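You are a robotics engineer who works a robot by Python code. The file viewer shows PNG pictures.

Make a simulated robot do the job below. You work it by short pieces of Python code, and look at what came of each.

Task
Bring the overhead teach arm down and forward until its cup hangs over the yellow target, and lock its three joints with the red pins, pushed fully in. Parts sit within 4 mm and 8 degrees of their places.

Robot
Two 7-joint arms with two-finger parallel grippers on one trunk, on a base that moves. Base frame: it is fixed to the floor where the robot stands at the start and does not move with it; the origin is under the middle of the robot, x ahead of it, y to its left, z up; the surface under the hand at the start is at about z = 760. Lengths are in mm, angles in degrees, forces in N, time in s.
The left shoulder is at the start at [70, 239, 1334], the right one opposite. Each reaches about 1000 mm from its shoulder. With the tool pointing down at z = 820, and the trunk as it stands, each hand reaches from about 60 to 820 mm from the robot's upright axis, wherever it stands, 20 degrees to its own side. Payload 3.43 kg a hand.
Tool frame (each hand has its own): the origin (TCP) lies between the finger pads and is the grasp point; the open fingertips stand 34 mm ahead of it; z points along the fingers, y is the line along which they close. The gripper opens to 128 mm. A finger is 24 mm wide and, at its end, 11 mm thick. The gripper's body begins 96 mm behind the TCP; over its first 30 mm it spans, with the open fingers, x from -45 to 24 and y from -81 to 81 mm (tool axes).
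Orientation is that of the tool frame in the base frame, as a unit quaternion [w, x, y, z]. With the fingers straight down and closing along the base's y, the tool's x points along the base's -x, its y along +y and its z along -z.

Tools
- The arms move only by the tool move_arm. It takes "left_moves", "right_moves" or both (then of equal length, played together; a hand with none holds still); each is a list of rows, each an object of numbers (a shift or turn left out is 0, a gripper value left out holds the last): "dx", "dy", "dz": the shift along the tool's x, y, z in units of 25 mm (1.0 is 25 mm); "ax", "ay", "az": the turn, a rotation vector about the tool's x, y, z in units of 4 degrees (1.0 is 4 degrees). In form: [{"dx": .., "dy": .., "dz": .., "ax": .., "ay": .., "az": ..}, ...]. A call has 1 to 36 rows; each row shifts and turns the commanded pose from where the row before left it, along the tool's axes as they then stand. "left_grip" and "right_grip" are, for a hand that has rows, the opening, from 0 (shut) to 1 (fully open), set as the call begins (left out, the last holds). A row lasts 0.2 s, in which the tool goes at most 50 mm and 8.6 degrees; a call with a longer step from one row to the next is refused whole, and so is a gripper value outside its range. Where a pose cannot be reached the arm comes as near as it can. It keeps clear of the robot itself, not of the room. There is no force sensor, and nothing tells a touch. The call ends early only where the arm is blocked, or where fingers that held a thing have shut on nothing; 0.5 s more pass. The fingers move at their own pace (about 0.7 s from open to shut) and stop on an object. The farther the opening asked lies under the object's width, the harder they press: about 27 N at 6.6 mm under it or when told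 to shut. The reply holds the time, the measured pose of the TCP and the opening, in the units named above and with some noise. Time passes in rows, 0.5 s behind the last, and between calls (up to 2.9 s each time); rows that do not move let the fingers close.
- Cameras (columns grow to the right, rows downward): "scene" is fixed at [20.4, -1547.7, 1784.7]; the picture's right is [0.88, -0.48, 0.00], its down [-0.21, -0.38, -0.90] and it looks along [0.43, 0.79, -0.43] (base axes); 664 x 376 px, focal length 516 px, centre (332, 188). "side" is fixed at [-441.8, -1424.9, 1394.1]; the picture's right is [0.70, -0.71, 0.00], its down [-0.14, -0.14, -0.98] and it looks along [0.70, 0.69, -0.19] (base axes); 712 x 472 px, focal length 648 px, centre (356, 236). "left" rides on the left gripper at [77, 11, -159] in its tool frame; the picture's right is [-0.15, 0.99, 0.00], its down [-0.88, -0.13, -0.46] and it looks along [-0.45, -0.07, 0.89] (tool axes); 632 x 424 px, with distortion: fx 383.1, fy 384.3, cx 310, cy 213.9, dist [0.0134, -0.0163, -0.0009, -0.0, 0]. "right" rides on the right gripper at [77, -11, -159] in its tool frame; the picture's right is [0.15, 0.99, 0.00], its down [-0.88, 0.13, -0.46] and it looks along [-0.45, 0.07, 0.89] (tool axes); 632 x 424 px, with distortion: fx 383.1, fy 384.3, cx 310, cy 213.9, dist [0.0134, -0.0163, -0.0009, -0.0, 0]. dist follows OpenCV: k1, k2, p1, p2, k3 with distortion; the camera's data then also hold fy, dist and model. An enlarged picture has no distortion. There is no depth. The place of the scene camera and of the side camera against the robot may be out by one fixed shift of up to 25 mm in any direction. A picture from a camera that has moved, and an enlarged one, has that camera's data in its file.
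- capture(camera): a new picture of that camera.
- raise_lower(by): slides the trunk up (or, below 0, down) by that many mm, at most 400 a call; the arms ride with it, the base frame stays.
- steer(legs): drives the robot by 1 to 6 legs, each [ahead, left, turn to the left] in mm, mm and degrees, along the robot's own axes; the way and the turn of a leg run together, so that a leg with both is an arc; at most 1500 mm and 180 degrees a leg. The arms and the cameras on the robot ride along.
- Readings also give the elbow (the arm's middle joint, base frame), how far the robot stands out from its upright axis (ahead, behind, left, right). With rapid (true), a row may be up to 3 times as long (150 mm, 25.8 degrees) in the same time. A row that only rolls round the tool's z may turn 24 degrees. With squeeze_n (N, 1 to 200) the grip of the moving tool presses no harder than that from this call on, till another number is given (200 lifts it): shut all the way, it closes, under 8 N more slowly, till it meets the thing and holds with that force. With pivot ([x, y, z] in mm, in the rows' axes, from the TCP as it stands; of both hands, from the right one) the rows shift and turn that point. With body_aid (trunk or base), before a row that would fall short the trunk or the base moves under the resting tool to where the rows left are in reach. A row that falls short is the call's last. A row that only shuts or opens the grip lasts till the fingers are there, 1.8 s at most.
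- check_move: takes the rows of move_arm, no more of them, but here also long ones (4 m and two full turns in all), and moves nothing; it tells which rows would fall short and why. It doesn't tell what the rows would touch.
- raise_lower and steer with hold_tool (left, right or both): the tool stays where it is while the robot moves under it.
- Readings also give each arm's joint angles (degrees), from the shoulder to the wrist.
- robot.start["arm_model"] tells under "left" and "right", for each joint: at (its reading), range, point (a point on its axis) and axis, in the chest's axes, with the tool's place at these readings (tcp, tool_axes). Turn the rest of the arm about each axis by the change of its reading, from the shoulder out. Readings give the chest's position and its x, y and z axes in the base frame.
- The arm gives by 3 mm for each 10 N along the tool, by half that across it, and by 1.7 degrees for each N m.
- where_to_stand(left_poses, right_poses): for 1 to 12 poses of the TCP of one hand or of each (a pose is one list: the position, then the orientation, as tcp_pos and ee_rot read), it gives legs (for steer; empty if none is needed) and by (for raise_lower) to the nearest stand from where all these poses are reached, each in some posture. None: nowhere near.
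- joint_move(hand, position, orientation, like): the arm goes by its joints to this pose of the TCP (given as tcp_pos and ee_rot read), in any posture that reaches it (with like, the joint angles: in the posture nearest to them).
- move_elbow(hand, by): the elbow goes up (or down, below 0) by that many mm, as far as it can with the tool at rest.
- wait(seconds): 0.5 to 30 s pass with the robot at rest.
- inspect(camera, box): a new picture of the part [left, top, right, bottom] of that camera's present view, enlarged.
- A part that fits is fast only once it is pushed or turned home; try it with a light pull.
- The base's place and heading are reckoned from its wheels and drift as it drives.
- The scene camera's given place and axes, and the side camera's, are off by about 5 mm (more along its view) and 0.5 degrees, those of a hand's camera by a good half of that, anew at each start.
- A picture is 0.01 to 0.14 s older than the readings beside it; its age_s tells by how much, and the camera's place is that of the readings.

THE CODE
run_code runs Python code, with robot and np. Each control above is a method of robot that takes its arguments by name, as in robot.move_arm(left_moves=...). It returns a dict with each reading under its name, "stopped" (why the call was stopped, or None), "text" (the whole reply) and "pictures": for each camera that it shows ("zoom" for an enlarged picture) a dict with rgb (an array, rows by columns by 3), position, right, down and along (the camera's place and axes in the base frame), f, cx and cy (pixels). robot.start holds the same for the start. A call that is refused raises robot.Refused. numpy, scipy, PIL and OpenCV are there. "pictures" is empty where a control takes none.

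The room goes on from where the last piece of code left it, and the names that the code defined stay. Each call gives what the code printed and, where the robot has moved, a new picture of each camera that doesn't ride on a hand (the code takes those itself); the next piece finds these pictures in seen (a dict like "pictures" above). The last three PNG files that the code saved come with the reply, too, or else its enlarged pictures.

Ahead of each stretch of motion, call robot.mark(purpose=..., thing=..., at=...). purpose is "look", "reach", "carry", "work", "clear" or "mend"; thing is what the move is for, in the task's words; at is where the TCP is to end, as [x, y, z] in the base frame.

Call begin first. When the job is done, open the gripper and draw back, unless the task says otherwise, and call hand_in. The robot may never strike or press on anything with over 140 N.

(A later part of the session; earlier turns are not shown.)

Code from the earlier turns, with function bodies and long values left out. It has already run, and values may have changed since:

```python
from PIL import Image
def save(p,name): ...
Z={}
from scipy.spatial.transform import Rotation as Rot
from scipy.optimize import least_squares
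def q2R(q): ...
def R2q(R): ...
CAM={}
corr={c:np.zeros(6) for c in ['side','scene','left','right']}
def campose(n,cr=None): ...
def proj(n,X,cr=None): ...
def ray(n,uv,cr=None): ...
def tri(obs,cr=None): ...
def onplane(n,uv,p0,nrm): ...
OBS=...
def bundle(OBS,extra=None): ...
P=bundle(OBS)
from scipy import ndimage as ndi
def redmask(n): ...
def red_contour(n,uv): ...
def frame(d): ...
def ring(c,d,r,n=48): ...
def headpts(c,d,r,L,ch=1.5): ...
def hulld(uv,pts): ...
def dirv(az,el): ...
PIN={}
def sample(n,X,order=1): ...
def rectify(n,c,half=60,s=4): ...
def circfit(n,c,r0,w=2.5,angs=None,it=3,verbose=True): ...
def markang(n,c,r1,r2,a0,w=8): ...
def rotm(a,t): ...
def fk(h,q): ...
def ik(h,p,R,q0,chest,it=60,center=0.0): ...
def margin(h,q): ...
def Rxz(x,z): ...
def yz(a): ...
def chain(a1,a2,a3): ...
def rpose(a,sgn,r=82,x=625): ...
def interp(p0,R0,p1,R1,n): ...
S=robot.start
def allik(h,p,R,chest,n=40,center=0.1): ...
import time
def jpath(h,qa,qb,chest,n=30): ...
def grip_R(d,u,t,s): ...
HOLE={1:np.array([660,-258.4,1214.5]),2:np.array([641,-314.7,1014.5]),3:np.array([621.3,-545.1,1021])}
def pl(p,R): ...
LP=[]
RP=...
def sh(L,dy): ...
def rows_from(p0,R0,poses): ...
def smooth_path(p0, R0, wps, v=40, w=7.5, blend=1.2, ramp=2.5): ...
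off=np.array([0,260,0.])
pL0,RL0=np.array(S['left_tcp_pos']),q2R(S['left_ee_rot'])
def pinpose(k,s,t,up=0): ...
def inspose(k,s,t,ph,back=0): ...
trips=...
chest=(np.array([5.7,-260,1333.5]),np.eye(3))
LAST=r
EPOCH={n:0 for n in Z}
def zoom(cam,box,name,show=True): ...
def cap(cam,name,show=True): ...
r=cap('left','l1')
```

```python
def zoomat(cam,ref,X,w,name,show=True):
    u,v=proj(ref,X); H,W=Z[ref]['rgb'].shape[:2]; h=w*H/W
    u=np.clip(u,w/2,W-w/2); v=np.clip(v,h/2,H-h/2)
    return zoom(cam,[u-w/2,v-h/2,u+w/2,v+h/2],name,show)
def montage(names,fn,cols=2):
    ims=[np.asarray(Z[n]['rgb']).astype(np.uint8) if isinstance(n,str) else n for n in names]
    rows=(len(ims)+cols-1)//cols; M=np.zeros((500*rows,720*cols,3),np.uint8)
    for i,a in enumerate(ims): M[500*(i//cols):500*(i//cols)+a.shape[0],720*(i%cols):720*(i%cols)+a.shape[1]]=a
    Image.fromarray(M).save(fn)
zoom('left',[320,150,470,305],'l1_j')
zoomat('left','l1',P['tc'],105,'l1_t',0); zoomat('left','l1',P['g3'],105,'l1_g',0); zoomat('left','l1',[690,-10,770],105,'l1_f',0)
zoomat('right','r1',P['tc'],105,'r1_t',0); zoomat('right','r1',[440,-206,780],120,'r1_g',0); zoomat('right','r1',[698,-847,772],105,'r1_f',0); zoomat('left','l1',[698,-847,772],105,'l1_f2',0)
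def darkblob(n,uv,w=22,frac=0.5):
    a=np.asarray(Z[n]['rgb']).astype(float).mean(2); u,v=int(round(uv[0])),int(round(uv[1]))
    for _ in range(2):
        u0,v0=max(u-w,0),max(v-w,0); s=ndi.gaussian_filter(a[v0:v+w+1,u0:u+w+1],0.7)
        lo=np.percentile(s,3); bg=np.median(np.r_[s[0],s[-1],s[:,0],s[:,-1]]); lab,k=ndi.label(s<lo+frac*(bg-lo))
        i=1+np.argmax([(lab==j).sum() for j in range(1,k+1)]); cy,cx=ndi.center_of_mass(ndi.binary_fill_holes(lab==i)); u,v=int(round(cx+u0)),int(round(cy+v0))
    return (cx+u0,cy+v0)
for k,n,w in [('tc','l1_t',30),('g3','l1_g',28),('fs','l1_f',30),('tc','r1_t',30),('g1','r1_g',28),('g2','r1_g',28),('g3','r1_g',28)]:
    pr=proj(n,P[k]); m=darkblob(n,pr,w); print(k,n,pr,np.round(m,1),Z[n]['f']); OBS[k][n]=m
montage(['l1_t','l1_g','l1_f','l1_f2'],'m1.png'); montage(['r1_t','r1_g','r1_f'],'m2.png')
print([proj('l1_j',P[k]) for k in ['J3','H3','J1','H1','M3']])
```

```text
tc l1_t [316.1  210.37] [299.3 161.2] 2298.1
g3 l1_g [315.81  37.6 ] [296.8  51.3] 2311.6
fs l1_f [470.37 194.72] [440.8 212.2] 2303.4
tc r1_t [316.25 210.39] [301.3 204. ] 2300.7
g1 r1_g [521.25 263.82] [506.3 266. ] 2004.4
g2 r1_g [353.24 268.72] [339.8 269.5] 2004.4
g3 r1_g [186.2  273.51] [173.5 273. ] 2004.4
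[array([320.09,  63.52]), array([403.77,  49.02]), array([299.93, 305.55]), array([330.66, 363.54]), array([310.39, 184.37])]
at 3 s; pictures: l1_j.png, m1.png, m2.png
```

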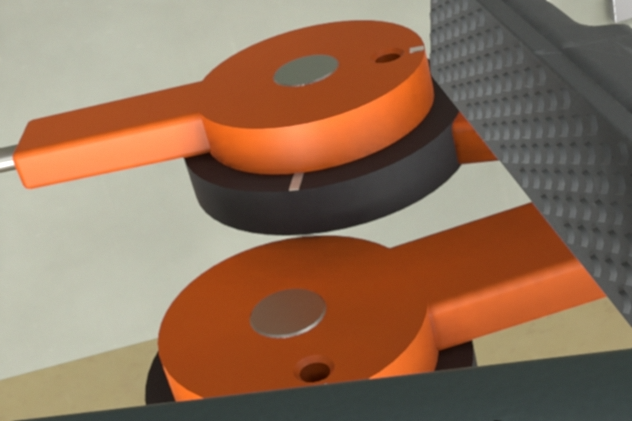

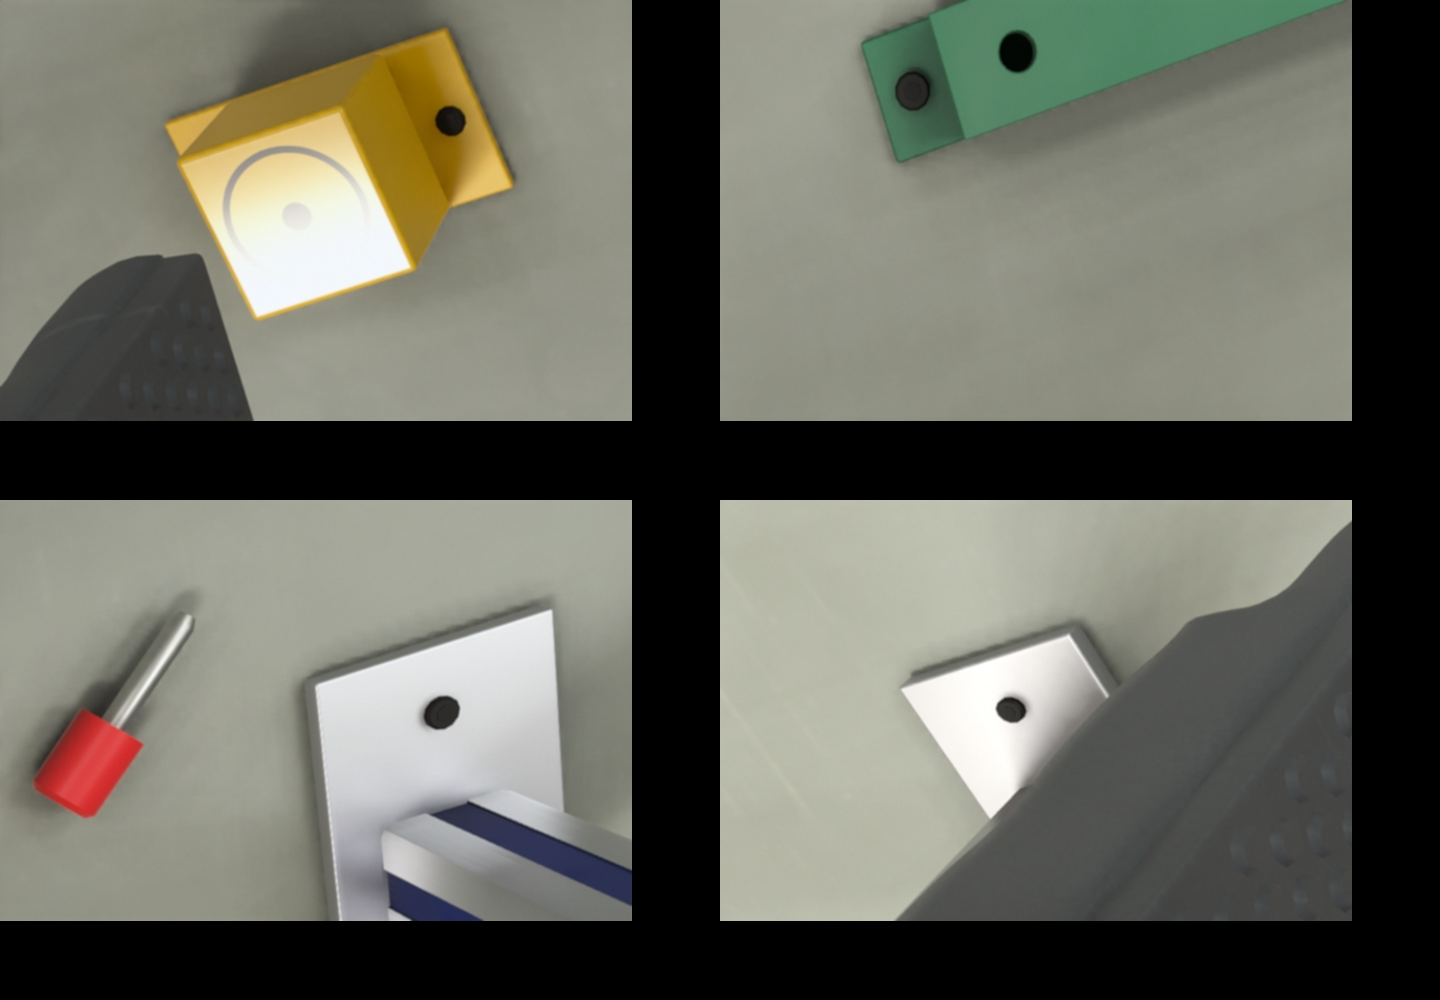

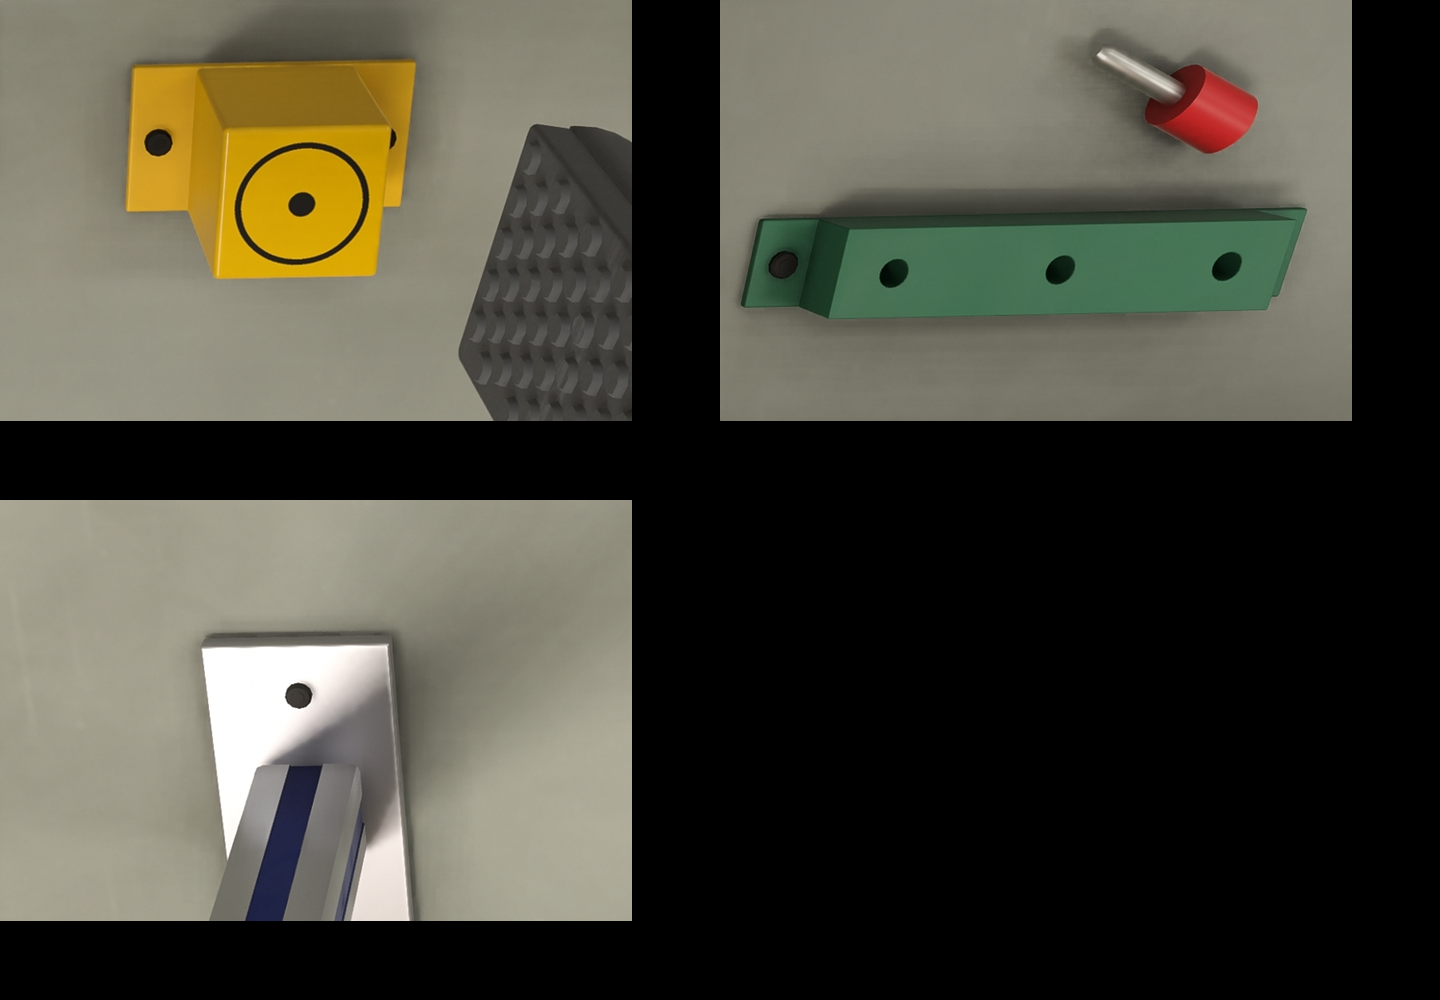

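```python
OBS['tc']['l1_t']=(296.5,216); OBS['fs']['l1_f']=(443,713-500)
OBS['fs2']={'s_foot':(246,251),'r1_f':(298.5,197),'l1_f2':(290,211)}
for k,a,b in [('t1',(179,160),(226,128)),('t2',(343,108),(390,126)),('t3',(257,319),(217,278)),('t4',(415,268),(376,274))]: OBS[k]['l1_t']=a; OBS[k]['r1_t']=b
for k,uv in [('J3',(306.5,69.5)),('H3',(388,56)),('J1',(288,312.5)),('H1',(314,367.5)),('M3',(293.5,190))]: OBS[k]['l1_j']=uv
def vkey(n): return (CAM[n],)+tuple(np.round(Z[n]['position'],2))+tuple(np.round(Z[n]['along'],4))
_Rn={}
corr['ep']=np.zeros(3)
def campose(n,cr=None):
    cr=cr or corr; p=Z[n]; c=cr[CAM[n]]; k=vkey(n) if '_k' not in p else p['_k']; p['_k']=k
    if k not in _Rn:
        U,_,Vt=np.linalg.svd(np.array([p['right'],p['down'],p['along']]).T); _Rn[k]=U@Vt
    R=_Rn[k]
    if k in cr: c=c+cr[k]
    C=np.array(p['position'])+R@c[:3]; a=np.radians(c[3:]); t=np.linalg.norm(a)
    if t>0: R=R@rotm(a/t,t)
    if EPOCH[n]==0 or CAM[n] in('side','scene'):
        e=cr['ep']; Rz=rotm([0,0,1],np.radians(e[2])); C=Rz@C+[e[0],e[1],0]; R=Rz@R
    return C,R
def bundle(OBS,extra=None,show=None,sp=0.5,sr=0.1):
    cams=['side','scene','left','right']; names=list(OBS)
    pics=sorted({n for k in OBS for n in OBS[k]}); views=sorted({vkey(n) for n in pics if CAM[n] in('left','right')})
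    keys=cams+views; nk=6*len(keys)
    x0=np.concatenate([corr.get(c,np.zeros(6)) for c in keys]+[corr['ep'],np.zeros(3)]+[tri(OBS[k]) for k in names])
    Rc={'side':_Rn[vkey('c')],'scene':_Rn[vkey('c_pins')]}
    by={n:([i for i,k in enumerate(names) if n in OBS[k]],np.array([OBS[k][n] for k in names if n in OBS[k]],float)) for n in pics}
    def unpack(x):
        cr={c:x[6*i:6*i+6] for i,c in enumerate(keys)}; cr['ep']=x[nk:nk+3]; return cr,x[nk+3:nk+6],x[nk+6:].reshape(-1,3)
    def res(x):
        cr,sh,P=unpack(x); r=[]
        for n,(ii,uv) in by.items():
            d=np.linalg.norm(P[ii]-Z[n]['position'],axis=1)[:,None]; s=d/Z[n]['f']
            r.append(((proj(n,P[ii],cr)-uv)*s/np.hypot(0.15,0.5*s)).ravel())
        for c in cams:
            if c in Rc: r+=[(cr[c][:3]-Rc[c].T@sh)/np.array([4,4,8]),cr[c][3:]/0.4]
            else: r+=[cr[c][:3]/np.array([2,2,3]),cr[c][3:]/0.25]
        for v in views: r+=[cr[v][:3]/sp,cr[v][3:]/sr]
        r+=[sh/12,cr['ep']/np.array([10,10,1])]
        if extra: r.append(np.array(extra(dict(zip(names,P)),cr)))
        return np.concatenate(r)
    s=least_squares(res,x0,loss='soft_l1',f_scale=2,max_nfev=30); cr,sh,Pp=unpack(s.x); corr.update(cr)
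    for c in keys+['ep']: print(c if isinstance(c,str) else (c[0],np.round(c[1:4])),corr[c])
    print('shift',sh,'cost',s.cost,len(s.fun)-len(s.x))
    P=dict(zip(names,Pp))
    for k in names: print(k,P[k],round(max(np.linalg.norm(proj(n,P[k])-uv) for n,uv in OBS[k].items()),1))
    return P
def level(P,cr): return [(P['fs'][2]-P['fs2'][2])/1.0,(P['g1'][2]-P['g3'][2])/0.3]
t=time.time(); P=bundle(OBS,level); print(time.time()-t)
```

```text
side [ 5.5   8.6  -1.15  0.15 -0.18 -0.02]
scene [ 1.73  8.51  9.73 -0.11 -0.23 -0.01]
left [ 0.22  2.71 -0.7  -0.06 -0.01  0.2 ]
right [ 0.38 -2.58 -0.15  0.24  0.27 -0.08]
('left', array([ 445.,   31., 1490.])) [-0.04  0.11  0.22 -0.08 -0.05 -0.04]
('left', array([ 461., -290., 1489.])) [ 0.06  0.03 -0.24  0.07  0.05  0.07]
('right', array([ 310., -712., 1532.])) [-0.07  0.14 -0.17  0.01  0.05  0.  ]
('right', array([ 374., -412., 1532.])) [ 0.1  -0.29  0.17  0.02 -0.01 -0.01]
ep [ 2.39  0.05 -0.4 ]
shift [ 2.45 -2.22 -8.7 ] cost 55.494151798360164 112
tc [ 627.86 -545.55  823.74] 0.8
t1 [ 600.57 -572.17  822.72] 2.3
t2 [ 601.1  -517.99  822.9 ] 2.0
t3 [ 654.93 -572.85  823.16] 1.0
t4 [ 655.34 -518.67  822.98] 2.3
g1 [ 460.24 -147.22  787.89] 0.2
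g2 [ 459.6  -207.37  787.92] 0.3
g3 [ 458.93 -267.45  787.86] 0.6
fs [702.56  30.6  772.  ] 0.7
J3 [ 622.04 -258.42 1134.19] 0.8
H3 [ 622.81 -230.27 1142.24] 0.5
J2 [ 643.55  -70.31 1202.85] 1.0
H2 [ 644.32  -43.94 1215.14] 0.2
J1 [ 659.86 -290.18 1221.59] 1.1
H1 [ 660.17 -287.78 1250.47] 0.6
M3 [ 641.13 -276.4  1182.77] 0.7
M2 [ 662.7   -88.39 1251.22] 0.3
fs2 [ 692.71 -849.95  771.91] 0.6
3.2651560306549072
at 3 s; pictures: none, as the robot has not moved
```

```python
RW=rotm([0,0,1],np.radians(-0.64)); OW=np.array([660.4,-290.2,1221.7]); NX=RW[:,0]
def W(v): return OW+np.asarray(v,float)@RW.T
def Wi(p): return (np.asarray(p,float)-OW)@RW
def chain(a1,a2,a3):
    j2=220*yz(a1); j3=j2+200*yz(a2); return j2,j3,j3+160*yz(a3)
print([Wi(P[k]) for k in ['J1','J2','J3','tc','H1','H2','H3']]); print(chain(-5,200,190),chain(-105,185,270))
def rpose(a,sgn=-1,r=82,x=-35):
    j2,j3,c=chain(*a); return W(j3+r*yz(a[2])+[x,0,0]), RW@Rxz(sgn*yz(a[2]),[1,0,0])
def getchest(r): return np.array(r['chest position']),np.array(r['chest axes']).T
chest=getchest(LAST); print(fk('right',LAST['right_joint angles'])[0]@chest[1].T+chest[0],LAST['right_tcp_pos'])
def armpath(s):
    q1=-100*(1-(1-s)**1.15); q2=85*(0.55*s+0.45*s*s); q3=95*(1-(1-s)**1.6)
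    return (-5+q1,200+q1+q2,190+q1+q2+q3)
for s in np.linspace(0,1,11): print(round(s,2),np.round(armpath(s),1),'cup',W(chain(*armpath(s))[2]+[-30,0,0]).round(),'tcp',rpose(armpath(s))[0].round())
p1,R1=rpose((-5,200,190),x=-135)
for q0 in ([1,4,-43,137,129,61,-44],[15,15,-60,135,128,80,-28],[30,22,-75,135,128,90,-18],[15,15,-60,135,-52,-80,150]):
    q,e,pts=ik('right',p1,R1,q0,chest); out,T,dev=jpath('right',LAST['right_joint angles'],q,chest,n=9)
    print(q.round(0),round(e,1),'elbow',pts[3].round(),'dev',round(dev)); print('   tcp',T.round().tolist()); print('   elb',[o[2][3].round().tolist() for o in out])
    for pp in [rpose(armpath(s)) for s in np.linspace(0,1,5)]:
        q,e,pts=ik('right',*pp,q,chest); print('      ',q.round(),round(e,1),pts[3].round())
```

```text
[array([-0.54,  0.01, -0.11]), array([-19.31, 219.69, -18.85]), array([-38.72,  31.35, -87.51]), array([ -29.69, -255.69, -397.96]), array([-0.25,  2.41, 28.77]), array([-18.82, 246.07,  -6.56]), array([-38.26,  59.51, -79.46])]
(array([  0.  , 219.16, -19.17]), array([  0.  ,  31.22, -87.58]), array([   0.  , -126.34, -115.36])) (array([   0.  ,  -56.94, -212.5 ]), array([   0.  , -256.18, -229.93]), array([   0.  , -256.18, -389.93]))
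[ 381.78 -713.02 1375.34] [387.7, -715.2, 1372.7]
0.0 [ -5. 200. 190.] cup [ 629. -416. 1106.] tcp [ 625. -339. 1120.]
0.1 [-16.4 193.6 198.4] cup [ 629. -425. 1062.] tcp [ 625. -351. 1086.]
0.2 [-27.6 188.2 206.8] cup [ 629. -436. 1019.] tcp [ 625. -366. 1054.]
0.3 [-38.6 183.8 215.1] cup [ 629. -448.  979.] tcp [ 624. -385. 1024.]
0.4 [-49.4 180.4 223.4] cup [ 628. -463.  943.] tcp [ 624. -406.  997.]
0.5 [-59.9 178.  231.7] cup [ 628. -479.  913.] tcp [ 624. -430.  974.]
0.6 [-70.1 176.7 239.8] cup [ 628. -495.  888.] tcp [ 624. -456.  956.]
0.7 [-80.  176.5 247.7] cup [ 628. -512.  869.] tcp [ 623. -482.  941.]
0.8 [-89.3 177.6 255.4] cup [ 628. -527.  855.] tcp [ 623. -508.  931.]
0.9 [-97.9 180.1 262.8] cup [ 628. -540.  845.] tcp [ 623. -530.  922.]
1.0 [-105.  185.  270.] cup [ 628. -546.  832.] tcp [ 623. -546.  910.]
[  4.   5. -47. 135. 135.  58. -45.] 0.0 elbow [  90. -509.  909.] dev 131
   tcp [[382.0, -713.0, 1375.0], [327.0, -656.0, 1326.0], [301.0, -612.0, 1340.0], [304.0, -621.0, 1375.0], [335.0, -673.0, 1372.0], [390.0, -712.0, 1304.0], [457.0, -677.0, 1197.0], [514.0, -541.0, 1115.0], [525.0, -338.0, 1120.0]]
   elb [[62.0, -824.0, 1603.0], [28.0, -883.0, 1505.0], [3.0, -912.0, 1392.0], [-10.0, -910.0, 1273.0], [-9.0, -876.0, 1158.0], [4.0, -814.0, 1057.0], [27.0, -727.0, 978.0], [57.0, -623.0, 927.0], [90.0, -509.0, 909.0]]
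       [ 15.   2. -42. 122. 142.  55. -42.] 0.0 [ 171. -508.  926.]
       [  5.   2. -33. 115. 140.  37. -20.] 0.0 [ 103. -501.  910.]
       [ -1.   2. -22. 109. 143.  21.  -2.] 0.0 [  64. -499.  906.]
       [ -2.   5. -15. 104. 154.  12.  11.] 0.0 [  51. -522.  907.]
       [ -2.   9. -11.  99. 164.   6.  24.] 0.0 [  48. -549.  910.]
[ 19.  15. -62. 135. 132.  74. -28.] 0.0 elbow [ 173. -598.  941.] dev 131
   tcp [[382.0, -713.0, 1375.0], [317.0, -663.0, 1327.0], [284.0, -617.0, 1340.0], [282.0, -617.0, 1377.0], [311.0, -660.0, 1387.0], [373.0, -698.0, 1339.0], [453.0, -671.0, 1245.0], [519.0, -544.0, 1156.0], [525.0, -338.0, 1120.0]]
   elb [[62.0, -824.0, 1603.0], [25.0, -878.0, 1514.0], [1.0, -909.0, 1411.0], [-4.0, -914.0, 1301.0], [8.0, -893.0, 1194.0], [36.0, -847.0, 1098.0], [77.0, -779.0, 1021.0], [125.0, -694.0, 968.0], [173.0, -598.0, 941.0]]
       [ 27.  13. -58. 122. 140.  68. -24.] 0.0 [ 235. -596.  967.]
       [ 17.  16. -51. 115. 133.  52.   3.] 0.0 [ 162. -603.  939.]
       [  8.  17. -41. 109. 127.  37.  30.] 0.0 [ 106. -608.  928.]
       [  3.  17. -30. 104. 124.  23.  53.] 0.0 [  70. -609.  924.]
       [ -0.  15. -19.  99. 124.  11.  70.] 0.0 [  52. -594.  919.]
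[ 32.  20. -76. 135. 133.  86. -17.] 0.0 elbow [ 241. -643.  987.] dev 145
   tcp [[382.0, -713.0, 1375.0], [309.0, -667.0, 1330.0], [271.0, -622.0, 1342.0], [265.0, -621.0, 1381.0], [295.0, -661.0, 1396.0], [363.0, -697.0, 1355.0], [453.0, -666.0, 1269.0], [525.0, -538.0, 1178.0], [525.0, -338.0, 1120.0]]
   elb [[62.0, -824.0, 1603.0], [20.0, -876.0, 1519.0], [-3.0, -907.0, 1420.0], [-3.0, -915.0, 1315.0], [19.0, -899.0, 1213.0], [60.0, -861.0, 1123.0], [116.0, -803.0, 1053.0], [179.0, -729.0, 1007.0], [241.0, -643.0, 987.0]]
       [ 39.  19. -71. 122. 142.  77. -12.] 0.0 [ 287. -643. 1019.]
       [ 28.  22. -66. 115. 133.  64.  15.] 0.0 [ 219. -659.  983.]
       [ 20.  26. -60. 109. 125.  52.  45.] 0.0 [ 162. -679.  970.]
       [ 15.  30. -52. 104. 119.  41.  73.] 0.0 [ 122. -699.  969.]
       [ 11.  31. -44.  99. 112.  33.  99.] 0.0 [  95. -704.  968.]
[ 18.  15. -62. 135. -48. -74. 151.] 0.0 elbow [ 171. -596.  940.] dev 159
   tcp [[382.0, -713.0, 1375.0], [414.0, -722.0, 1301.0], [451.0, -711.0, 1242.0], [489.0, -685.0, 1198.0], [522.0, -645.0, 1164.0], [546.0, -592.0, 1138.0], [558.0, -522.0, 1120.0], [553.0, -435.0, 1113.0], [525.0, -338.0, 1120.0]]
   elb [[62.0, -824.0, 1603.0], [25.0, -878.0, 1514.0], [1.0, -909.0, 1411.0], [-5.0, -914.0, 1301.0], [7.0, -892.0, 1194.0], [35.0, -846.0, 1098.0], [76.0, -778.0, 1020.0], [123.0, -693.0, 966.0], [171.0, -596.0, 940.0]]
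       [ 27.  13. -57. 122. -40. -67. 155.] 0.0 [ 234. -595.  966.]
       [ 10.   9. -41. 115. -45. -44. 172.] 0.0 [ 129. -553.  920.]
       [ -2.   0. -20. 109. -32. -20. 172.] 0.0 [  61. -484.  906.]
       [ -3.   2. -11. 104.  -9. -11. 172.] 0.0 [  50. -500.  906.]
       [ -2.   6.  -8.  99.  14.  -6. 172.] 0.0 [  49. -532.  908.]
at 3 s; pictures: none, as the robot has not moved
```

```python
like=[32,20,-76,135,133,86,-17]
GP=np.array([[x,y,34] for x in(-12,12) for y in(-75,75)]+[[x,y,z] for x in(-45,24) for y in(-81,81) for z in(-96,-145)]+[[100,y,z] for y in(-35,35) for z in(-145,-195)],float)
out,T,dev=jpath('right',LAST['right_joint angles'],like,chest,n=60)
G=np.array([o[0]+GP@o[1].T for o in out]); print('xmax',G[...,0].max(),'zmin',G[...,2].min())
assert G[...,0].max()<600
p1,R1=rpose((-5,200,190),x=-135)
r=robot.joint_move(hand='right',position=[float(v) for v in p1],orientation=R2q(R1),like=like); print(r['text']); LAST=r
print(p1,R2q(R1))
cap('right','r2');
```

```text
xmax 586.3534456419376 zmin 1032.2442103518588
Traceback (most recent call last):
  File "code22", line 8, in <module>
    r=robot.joint_move(hand='right',position=[float(v) for v in p1],orientation=R2q(R1),like=like); print(r['text']); LAST=r
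Refused: it found no way there; nothing moved
at 3 s; pictures: scene, side
```

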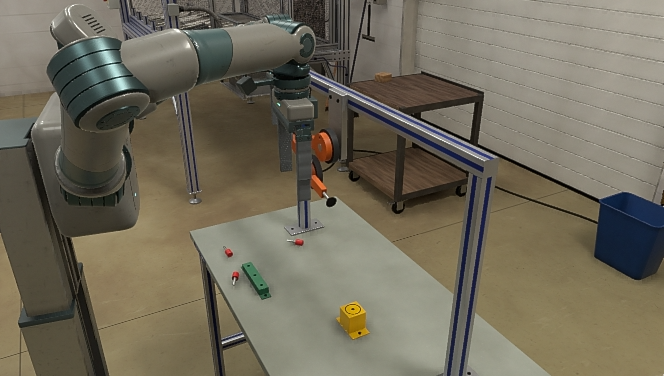

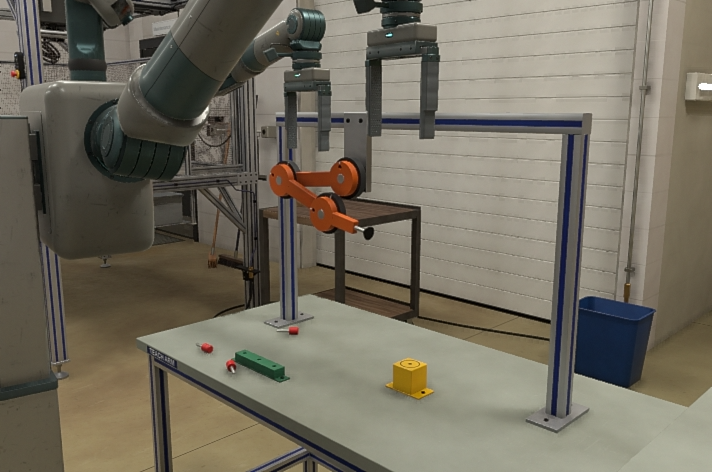

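```python
def cur(h,r=None):
    r=r or LAST; return np.array(r[h+'_tcp_pos'],float),q2R(r[h+'_ee_rot'])
pR0,RR0=cur('right')
for sgn in (-1,1):
    w=[rpose((-5,200,190),sgn,x=-135)]+[rpose(armpath(s),sgn) for s in np.linspace(0,1,5)]
    print(sgn,robot.check_move(right_moves=rows_from(pR0,RR0,w))['text'])
for sgn,xx,dy in [(1,-135,0),(1,-150,0),(1,-165,-30),(1,-175,-80)]:
  p1,R1=rpose((-5,200,190),sgn,x=xx); p1=p1+[0,dy,0]
  for q0 in ([0,3,-43,137,-51,-60,-44],[18,15,-62,135,-48,-74,-29],[30,21,-74,137,-52,-93,-18]):
    q,e,pts=ik('right',p1,R1,q0,chest); out,T,dev=jpath('right',LAST['right_joint angles'],q,chest,n=60)
    G=np.array([o[0]+GP@o[1].T for o in out]); i=np.unravel_index(G[...,0].argmax(),G.shape[:2])
    print(xx,dy,q.round(0),round(e,1),'elbow',pts[3].round(),'dev',round(dev),'xmax',G[i].round(),'near arm',G[...,0][G[...,1]>-450].max().round(),'zmin',T[:,2].min().round())
    if xx==-135:
      for pp in [rpose(armpath(s),sgn) for s in np.linspace(0,1,5)]:
        q,e,pts=ik('right',*pp,q,chest); print('      ',q.round(),round(e,1),pts[3].round())
```

```text
-1 right hand would fall short: row 1, 2, 3, 4, 5, 6 (row 1: joint 4 at its end (1 is at the shoulder); short by 264.0 mm and 67.0 degrees; another posture of the arm reaches the last pose; with body_aid the robot looks for a place from which the rows are in reach)
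1 right hand would fall short: row 1, 2, 3, 4, 5, 6 (row 1: joint 4 at its end (1 is at the shoulder); short by 301.0 mm and 77.0 degrees; another posture of the arm reaches the last pose; with body_aid the robot looks for a place from which the rows are in reach)
-135 0 [  3.   4. -46. 135. -44. -58. -46.] 0.0 elbow [  87. -505.  908.] dev 151 xmax [ 591. -557. 1059.] near arm 582.0 zmin 1100.0
       [ 14.   2. -41. 122. -38. -54. -43.] 0.0 [ 169. -505.  925.]
       [  4.   2. -32. 115. -40. -37. -21.] 0.0 [ 102. -497.  910.]
       [ -1.   2. -22. 109. -36. -21.  -3.] 0.0 [  64. -496.  906.]
       [ -2.   5. -15. 104. -25. -12.  10.] 0.0 [  51. -520.  907.]
       [ -2.   8. -11.  99. -13.  -6.  21.] 0.0 [  48. -547.  910.]
-135 0 [ 18.  15. -62. 135. -48. -74. -29.] 0.0 elbow [ 170. -596.  940.] dev 159 xmax [ 611. -580. 1078.] near arm 596.0 zmin 1113.0
       [ 27.  13. -57. 122. -40. -67. -25.] 0.0 [ 233. -595.  966.]
       [ 16.  15. -50. 115. -47. -52.   2.] 0.0 [ 160. -601.  938.]
       [  8.  17. -40. 109. -53. -37.  29.] 0.0 [ 104. -605.  926.]
       [  3.  17. -29. 104. -55. -23.  52.] 0.0 [  68. -605.  923.]
       [ -0.  15. -18.  99. -55. -11.  68.] 0.0 [  52. -591.  918.]
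-135 0 [ 32.  20. -77. 135. -47. -86. -17.] 0.0 elbow [ 243. -644.  989.] dev 167 xmax [ 626. -596. 1093.] near arm 605.0 zmin 1120.0
       [ 39.  19. -72. 122. -38. -78. -11.] 0.0 [ 289. -644. 1021.]
       [ 29.  23. -67. 115. -47. -65.  16.] 0.0 [ 220. -661.  985.]
       [ 21.  27. -60. 109. -55. -52.  45.] 0.0 [ 164. -681.  971.]
       [ 15.  30. -52. 104. -61. -42.  73.] 0.0 [ 123. -701.  971.]
       [ 11.  32. -45.  99. -68. -33. 100.] 0.0 [  97. -707.  970.]
-150 0 [  2.   5. -47. 137. -46. -58. -46.] 0.0 elbow [  73. -505.  907.] dev 151 xmax [ 580. -570. 1068.] near arm 571.0 zmin 1099.0
-150 0 [ 17.  15. -63. 137. -49. -74. -29.] 0.0 elbow [ 160. -596.  936.] dev 159 xmax [ 601. -596. 1088.] near arm 582.0 zmin 1112.0
-150 0 [ 31.  20. -78. 137. -49. -88. -18.] 0.0 elbow [ 235. -643.  984.] dev 166 xmax [ 617. -602. 1098.] near arm 596.0 zmin 1120.0
-165 -30 [  0.   9. -45. 141. -43. -58. -46.] 0.0 elbow [  57. -535.  908.] dev 128 xmax [ 568. -593. 1098.] near arm 551.0 zmin 1111.0
-165 -30 [ 15.  20. -62. 141. -49. -74. -29.] 0.0 elbow [ 142. -628.  941.] dev 139 xmax [ 587. -617. 1114.] near arm 562.0 zmin 1119.0
-165 -30 [ 30.  25. -77. 141. -49. -87. -17.] 0.0 elbow [ 216. -675.  990.] dev 148 xmax [ 601. -625. 1122.] near arm 569.0 zmin 1120.0
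-175 -80 [ -1.  16. -40. 144. -38. -56. -44.] 5.4 elbow [  39. -586.  917.] dev 92 xmax [ 560. -615. 1132.] near arm 532.0 zmin 1116.0
-175 -80 [ 14.  28. -58. 144. -45. -72. -25.] 5.0 elbow [ 118. -683.  960.] dev 109 xmax [ 576. -634. 1139.] near arm 537.0 zmin 1116.0
-175 -80 [ 29.  34. -76. 144. -48. -84. -13.] 4.7 elbow [ 187. -730. 1011.] dev 121 xmax [ 586. -645. 1141.] near arm 545.0 zmin 1117.0
at 3 s; pictures: scene, side
```

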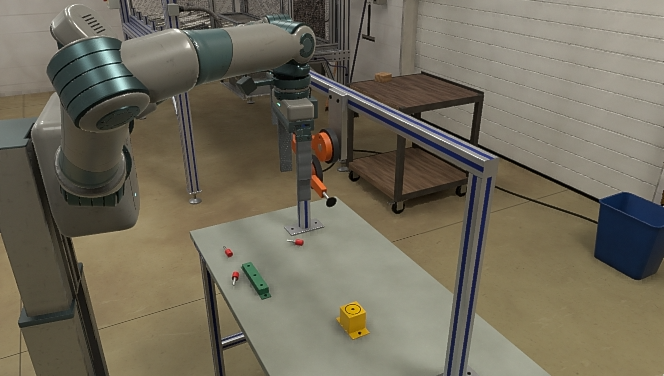

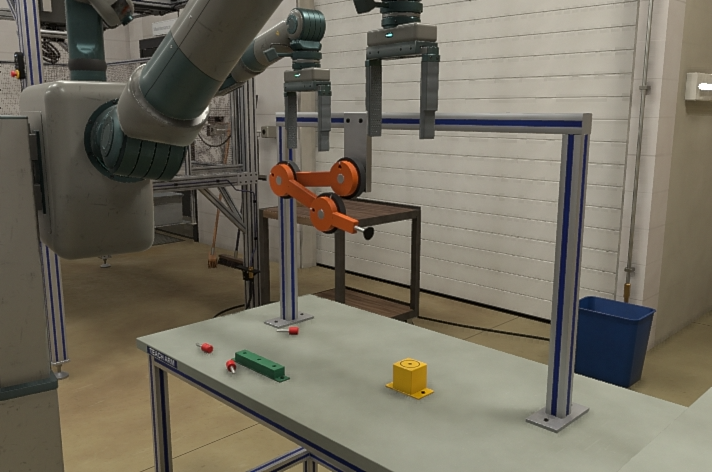

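```python
SG=1
p1,R1=rpose((-5,200,190),SG,x=-150)
like=[17,15,-63,137,-49,-74,-29]
r=robot.joint_move(hand='right',position=[float(v) for v in p1],orientation=R2q(R1),like=like); print(r['text']); LAST=r
print(p1,R2q(R1))
cap('right','r2');
```

```text
Traceback (most recent call last):
  File "code24", line 5, in <module>
    r=robot.joint_move(hand='right',position=[float(v) for v in p1],orientation=R2q(R1),like=like); print(r['text']); LAST=r
Refused: it found no way there; nothing moved
at 3 s; pictures: scene, side
```

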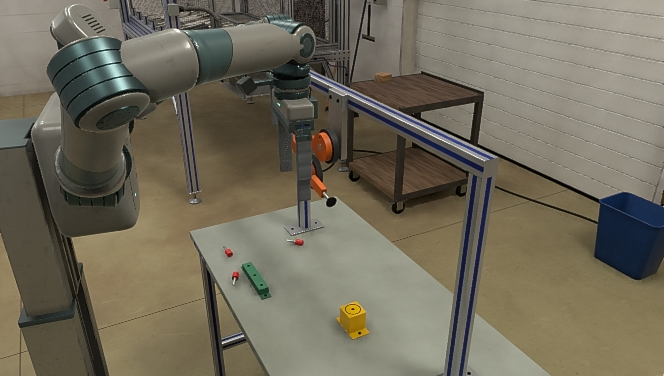

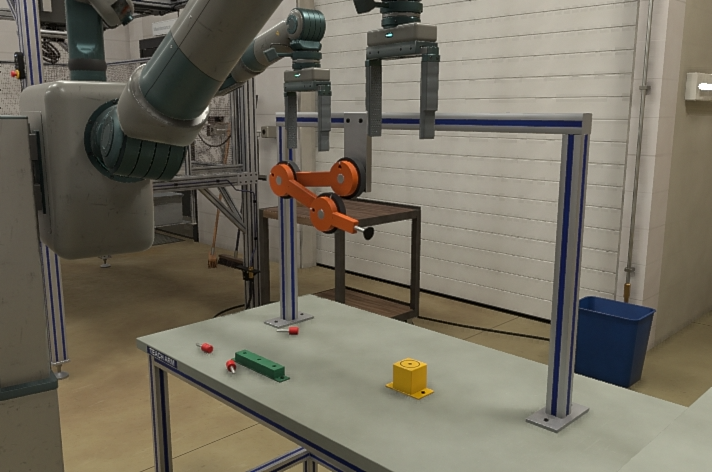

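```python
cands=[]
for pos,yaw,pit in [((500,-400,1090),0,0),((490,-460,1070),0,0),((470,-460,1090),20,0),((470,-520,1050),10,10),((440,-520,1080),30,10),((420,-560,1040),25,25)]:
  for sgn,q0 in [(-1,[19,15,-62,135,132,74,-28]),(1,[17,15,-63,137,-49,-74,-29])]:
    R1=rotm([0,0,1],np.radians(yaw))@rotm([0,1,0],np.radians(pit))@rpose((-5,200,190),sgn)[1]
    q,e,pts=ik('right',pos,R1,q0,chest); out,T,dev=jpath('right',LAST['right_joint angles'],q,chest,n=60)
    G=np.array([o[0]+GP@o[1].T for o in out])
    print(pos,yaw,pit,sgn,q.round(),round(e,1),'dev',round(dev),'xmax',G[...,0].max().round(),'zmin',T[:,2].min().round(),'elbow',pts[3].round())
    if e<1 and G[...,0].max()<600 and dev<190: cands.append((pos,R1,q,sgn))
for pos,R1,q,sgn in cands:
    try:
        r=robot.joint_move(hand='right',position=[float(v) for v in pos],orientation=R2q(R1),like=[float(v) for v in q]); LAST=r; SG=sgn; print('WENT',pos,sgn,R2q(R1)); print(r['text']); cap('right','r2'); break
    except robot.Refused as e: print(pos,sgn,e)
```

```text
(500, -400, 1090) 0 0 -1 [ 14.  26. -60. 138. 131.  69. -21.] 0.0 dev 138 xmax 550.0 zmin 1090.0 elbow [ 119. -671.  954.]
(500, -400, 1090) 0 0 1 [ 13.  26. -60. 138. -49. -68. -21.] 0.0 dev 130 xmax 584.0 zmin 1090.0 elbow [ 117. -669.  953.]
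(490, -460, 1070) 0 0 -1 [ 10.  37. -56. 139. 131.  63. -12.] 0.0 dev 138 xmax 540.0 zmin 1070.0 elbow [  77. -732.  983.]
(490, -460, 1070) 0 0 1 [ 10.  36. -56. 139. -49. -62. -12.] 0.0 dev 105 xmax 571.0 zmin 1070.0 elbow [  76. -732.  983.]
(470, -460, 1090) 20 0 -1 [ 11.  51. -53. 142. 141.  41.  -5.] 0.0 dev 133 xmax 546.0 zmin 1090.0 elbow [  56. -815. 1057.]
(470, -460, 1090) 20 0 1 [ 11.  51. -53. 142. -39. -40.  -6.] 0.0 dev 83 xmax 543.0 zmin 1090.0 elbow [  56. -815. 1057.]
(470, -520, 1050) 10 10 -1 [  9.  55. -50. 142. 149.  50.  -8.] 0.0 dev 152 xmax 533.0 zmin 1050.0 elbow [  40. -829. 1074.]
(470, -520, 1050) 10 10 1 [  8.  55. -50. 142. -31. -50.  -8.] 0.0 dev 56 xmax 552.0 zmin 1050.0 elbow [  39. -829. 1073.]
(440, -520, 1080) 30 10 -1 [  7.  69. -45. 142. 154.  23.  -2.] 0.0 dev 146 xmax 545.0 zmin 1080.0 elbow [  14. -883. 1168.]
(440, -520, 1080) 30 10 1 [  7.  69. -44. 142. -26. -23.  -2.] 0.0 dev 41 xmax 513.0 zmin 1080.0 elbow [  13. -883. 1168.]
(420, -560, 1040) 25 25 -1 [ 32.  79. -74. 144. 164.  34.  -2.] 1.9 dev 153 xmax 529.0 zmin 1041.0 elbow [  35. -908. 1243.]
(420, -560, 1040) 25 25 1 [ 10.  76. -48. 144.  -5. -32. -15.] 0.0 dev 43 xmax 519.0 zmin 1040.0 elbow [  10. -899. 1212.]
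(500, -400, 1090) -1 it found no way there; nothing moved
(500, -400, 1090) 1 it found no way there; nothing moved
(490, -460, 1070) -1 it found no way there; nothing moved
(490, -460, 1070) 1 it found no way there; nothing moved
WENT (470, -460, 1090) -1 [0.35696799154316033, 0.4575376582329362, 0.5391282698010935, 0.6103882805343187]
time_s: 8.2
left_tcp_pos: [534.1, -315.4, 1330.2]
left_ee_rot: [-0.001, 0.091, 0.996, 0.002]
left_finger_gap: 128.2
left_joint angles: [109.7, 18.3, -79.1, 99.2, -68.3, 103.1, -94.7]
left_elbow: [530.1, 11.5, 1479.3]
right_tcp_pos: [471.1, -461.6, 1088.0]
right_ee_rot: [0.356, 0.458, 0.538, 0.611]
right_finger_gap: 127.9
right_joint angles: [38.9, 57.4, -88.0, 142.3, 128.1, 56.0, 14.1]
right_elbow: [140.2, -856.6, 1136.3]
trunk travel left (down, up): [-815.0, 125.0]
robot x, y, heading: [17.5, -239.2, -10.6]
stands out: [573.0, 299.0, 410.0, 654.0]
chest position: [21.9, -243.5, 1334.2]
chest axes: [[0.9832, -0.1824, -0.0035], [0.1824, 0.9832, 0.0011], [0.0033, -0.0017, 1.0]]
at 8 s; pictures: scene, side, r2.png
```

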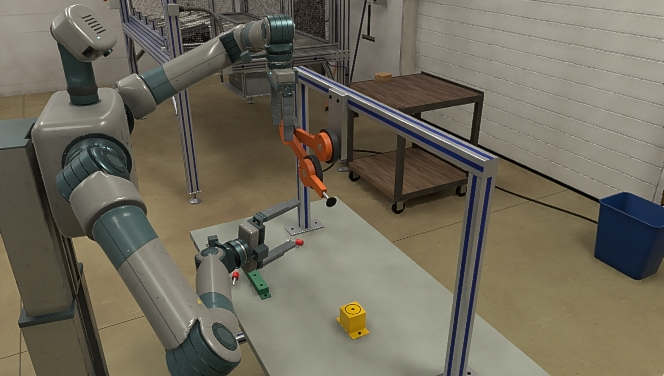

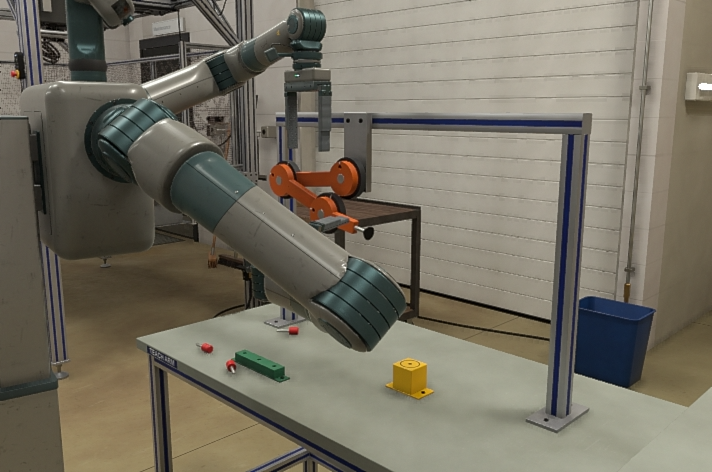

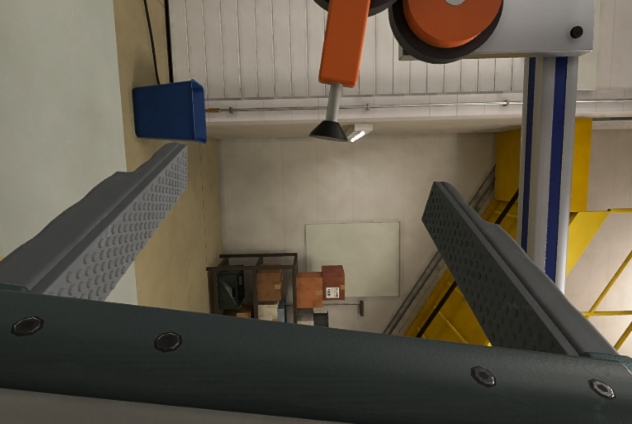

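```python
def overlay(n,polys,fn=None,col=(0,255,0)):
    a=np.ascontiguousarray(np.asarray(Z[n]['rgb']).astype(np.uint8))
    for X in polys:
        for u,v in proj(n,np.asarray(X)).reshape(-1,2):
            if 0<=u<a.shape[1]-1 and 0<=v<a.shape[0]-1: a[int(round(v)),int(round(u))]=col; a[int(round(v)),int(round(u))-1]=col
    if fn: Image.fromarray(a).save(fn)
    return a
def seg(a,b,n=30): return np.linspace(a,b,n)
FX={1:0,2:-19,3:-38}
def armmodel(a):
    j2,j3,c=chain(*a); X=np.array([1.,0,0]); out=[]
    for k,j,ha in [(1,np.zeros(3),a[0]+90),(2,j2,a[1]-175),(3,j3,a[2]-175)]:
        o=j+X*FX[k]; out+=[ring(o,X,42,90),ring(o-X*0.5,X,12,30),ring(o+29*yz(ha),X,6.2,16)]
    u=yz(a[2]); v=yz(a[2]+90); o=j3-38*X
    out+=[seg(o+42*u+s*15*v,o+115*u+s*15*v) for s in(-1,1)]+[seg(o+115*u-15*v,o+115*u+15*v,12),ring(c-30*X,X,16,30)]
    return [W(o) for o in out]
zoom('right',[270,0,510,160],'r2_j',0); overlay('r2_j',armmodel((-5,200,190)),'o.png')
pR0,RR0=cur('right')
w=[rpose((-5,200,190),SG,x=-125)]+[rpose(armpath(s),SG) for s in np.linspace(0,1,9)]+[rpose(armpath(1),SG,x=-150)]
print(robot.check_move(right_moves=rows_from(pR0,RR0,w))['text'])
```

```text
every row is in reach
at 8 s; pictures: scene, side, o.png
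```

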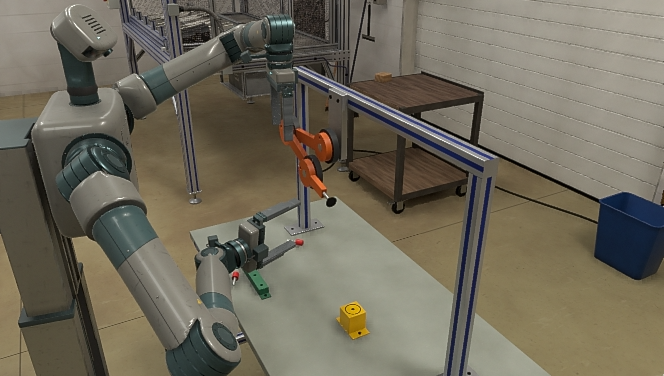

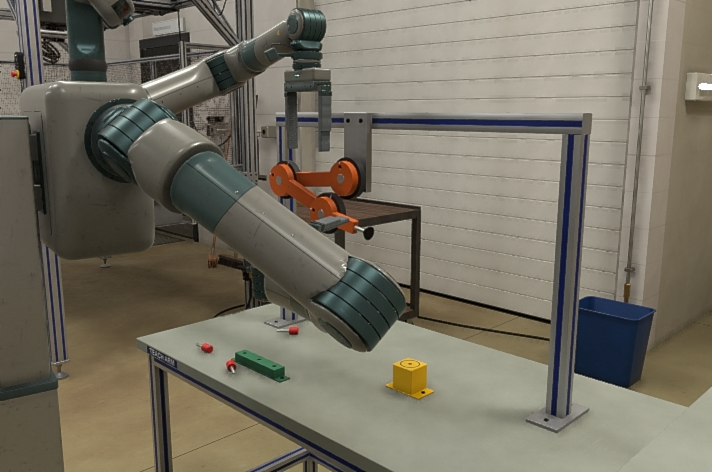

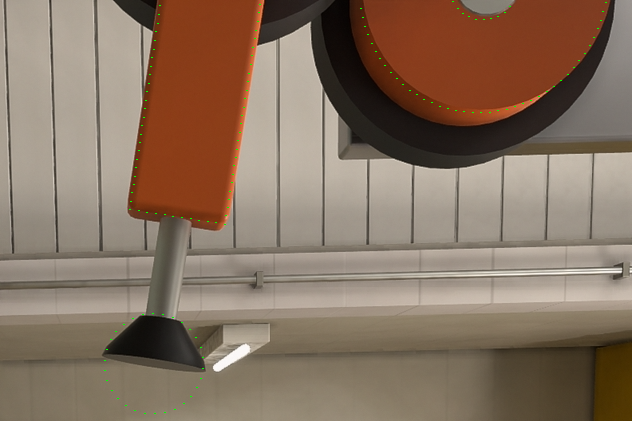

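```python
def perr(h,p,R,r=None):
    pm,Rm=cur(h,r); return pm-p, np.degrees(Rot.from_matrix(Rm@R.T).as_rotvec())
CMD={}
def brief(r,hs=('left','right')):
    print('t',r['time_s'],'stopped',r['stopped'],'chest z',r['chest position'][2])
    for h in hs: print(h,r[h+'_tcp_pos'],'gap',r[h+'_finger_gap'],'q',r[h+'_joint angles'],'elbow',r[h+'_elbow'])
    for l in r['text'].split('\n'):
        if not l.startswith(('time_s','left_','right_','trunk travel','robot x','stands out','chest ')): print('!!',l)
def go(h,wps=None,grip=None,base=None,poses=None,extra={},dry=False,**kw):
    global LAST
    p0,R0=base if base is not None else cur(h)
    poses=poses or smooth_path(p0,R0,wps,**kw); rows=rows_from(p0,R0,poses)
    c=robot.check_move(**{h+'_moves':rows})['text']
    if dry or 'every row is in reach' not in c: print(len(rows),'rows; CHECK:',c); return None
    a={h+'_moves':rows,**extra}
    if grip is not None: a[h+'_grip']=float(grip)/128
    r=robot.move_arm(**a); LAST=r; CMD[h]=poses[-1]; print(len(rows),'rows'); brief(r,(h,)); print('err',*perr(h,*poses[-1])); return r
pg,Rg=rpose((-5,200,190),SG)
robot.mark(purpose='reach',thing='teach arm',at=[float(v) for v in pg])
go('right',[rpose((-5,200,190),SG,x=-115),(pg,Rg,22)],grip=60,v=35)
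cap('right','r3',0); zoom('right',[170,0,470,200],'r3_j',0); overlay('r3_j',armmodel((-5,200,190)),'o.png');
```

```text
11 rows
t 11.7 stopped None chest z 1334.6
right [623.7, -338.6, 1120.7] gap 59.7 q [45.8, 20.0, -79.2, 123.0, 142.7, 83.5, -6.0] elbow [314.4, -658.7, 1052.0]
!! right joints allow a turn about the tool's z of: [170.0, -210.0]
err [-1.15  0.74  0.82] [-0.13  0.16  0.08]
at 12 s; pictures: scene, side, o.png
```

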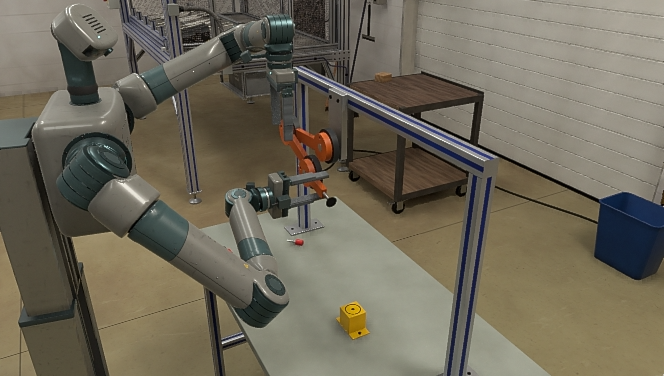

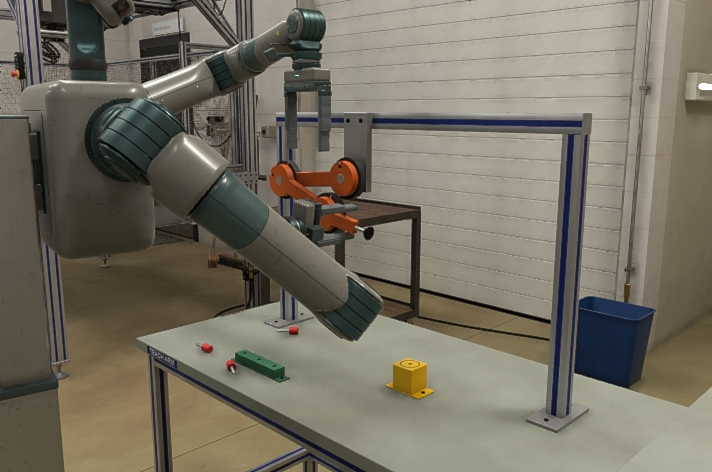

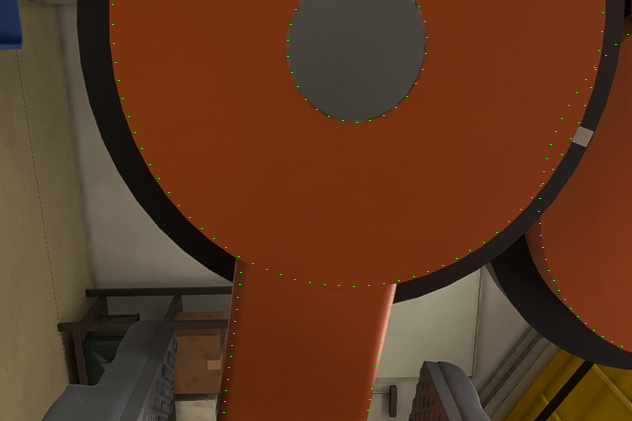

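```python
robot.mark(purpose='reach',thing='teach arm',at=[float(v) for v in pg])
r=robot.move_arm(right_moves=[{'dx':0.0}],right_grip=0.0); LAST=r; brief(r); print(perr('right',pg,Rg))
cap('right','r4'); zoom('right',[170,0,470,200],'r4_j',0); overlay('r4_j',armmodel((-5,200,190)),'o.png');
```

```text
t 12.7 stopped None chest z 1334.5
left [534.6, -314.6, 1330.1] gap 128.2 q [109.7, 18.3, -79.2, 99.5, -68.3, 103.0, -94.5] elbow [532.6, 10.7, 1481.6]
right [623.2, -338.4, 1120.3] gap 31.6 q [45.8, 20.1, -79.4, 123.1, 142.6, 83.7, -6.4] elbow [316.1, -658.2, 1049.1]
!! right joints allow a turn about the tool's z of: [170.0, -210.0]
(array([-1.65,  0.94,  0.42]), array([-0.65,  0.12,  0.02]))
at 13 s; pictures: scene, side, r4.png, o.png
```

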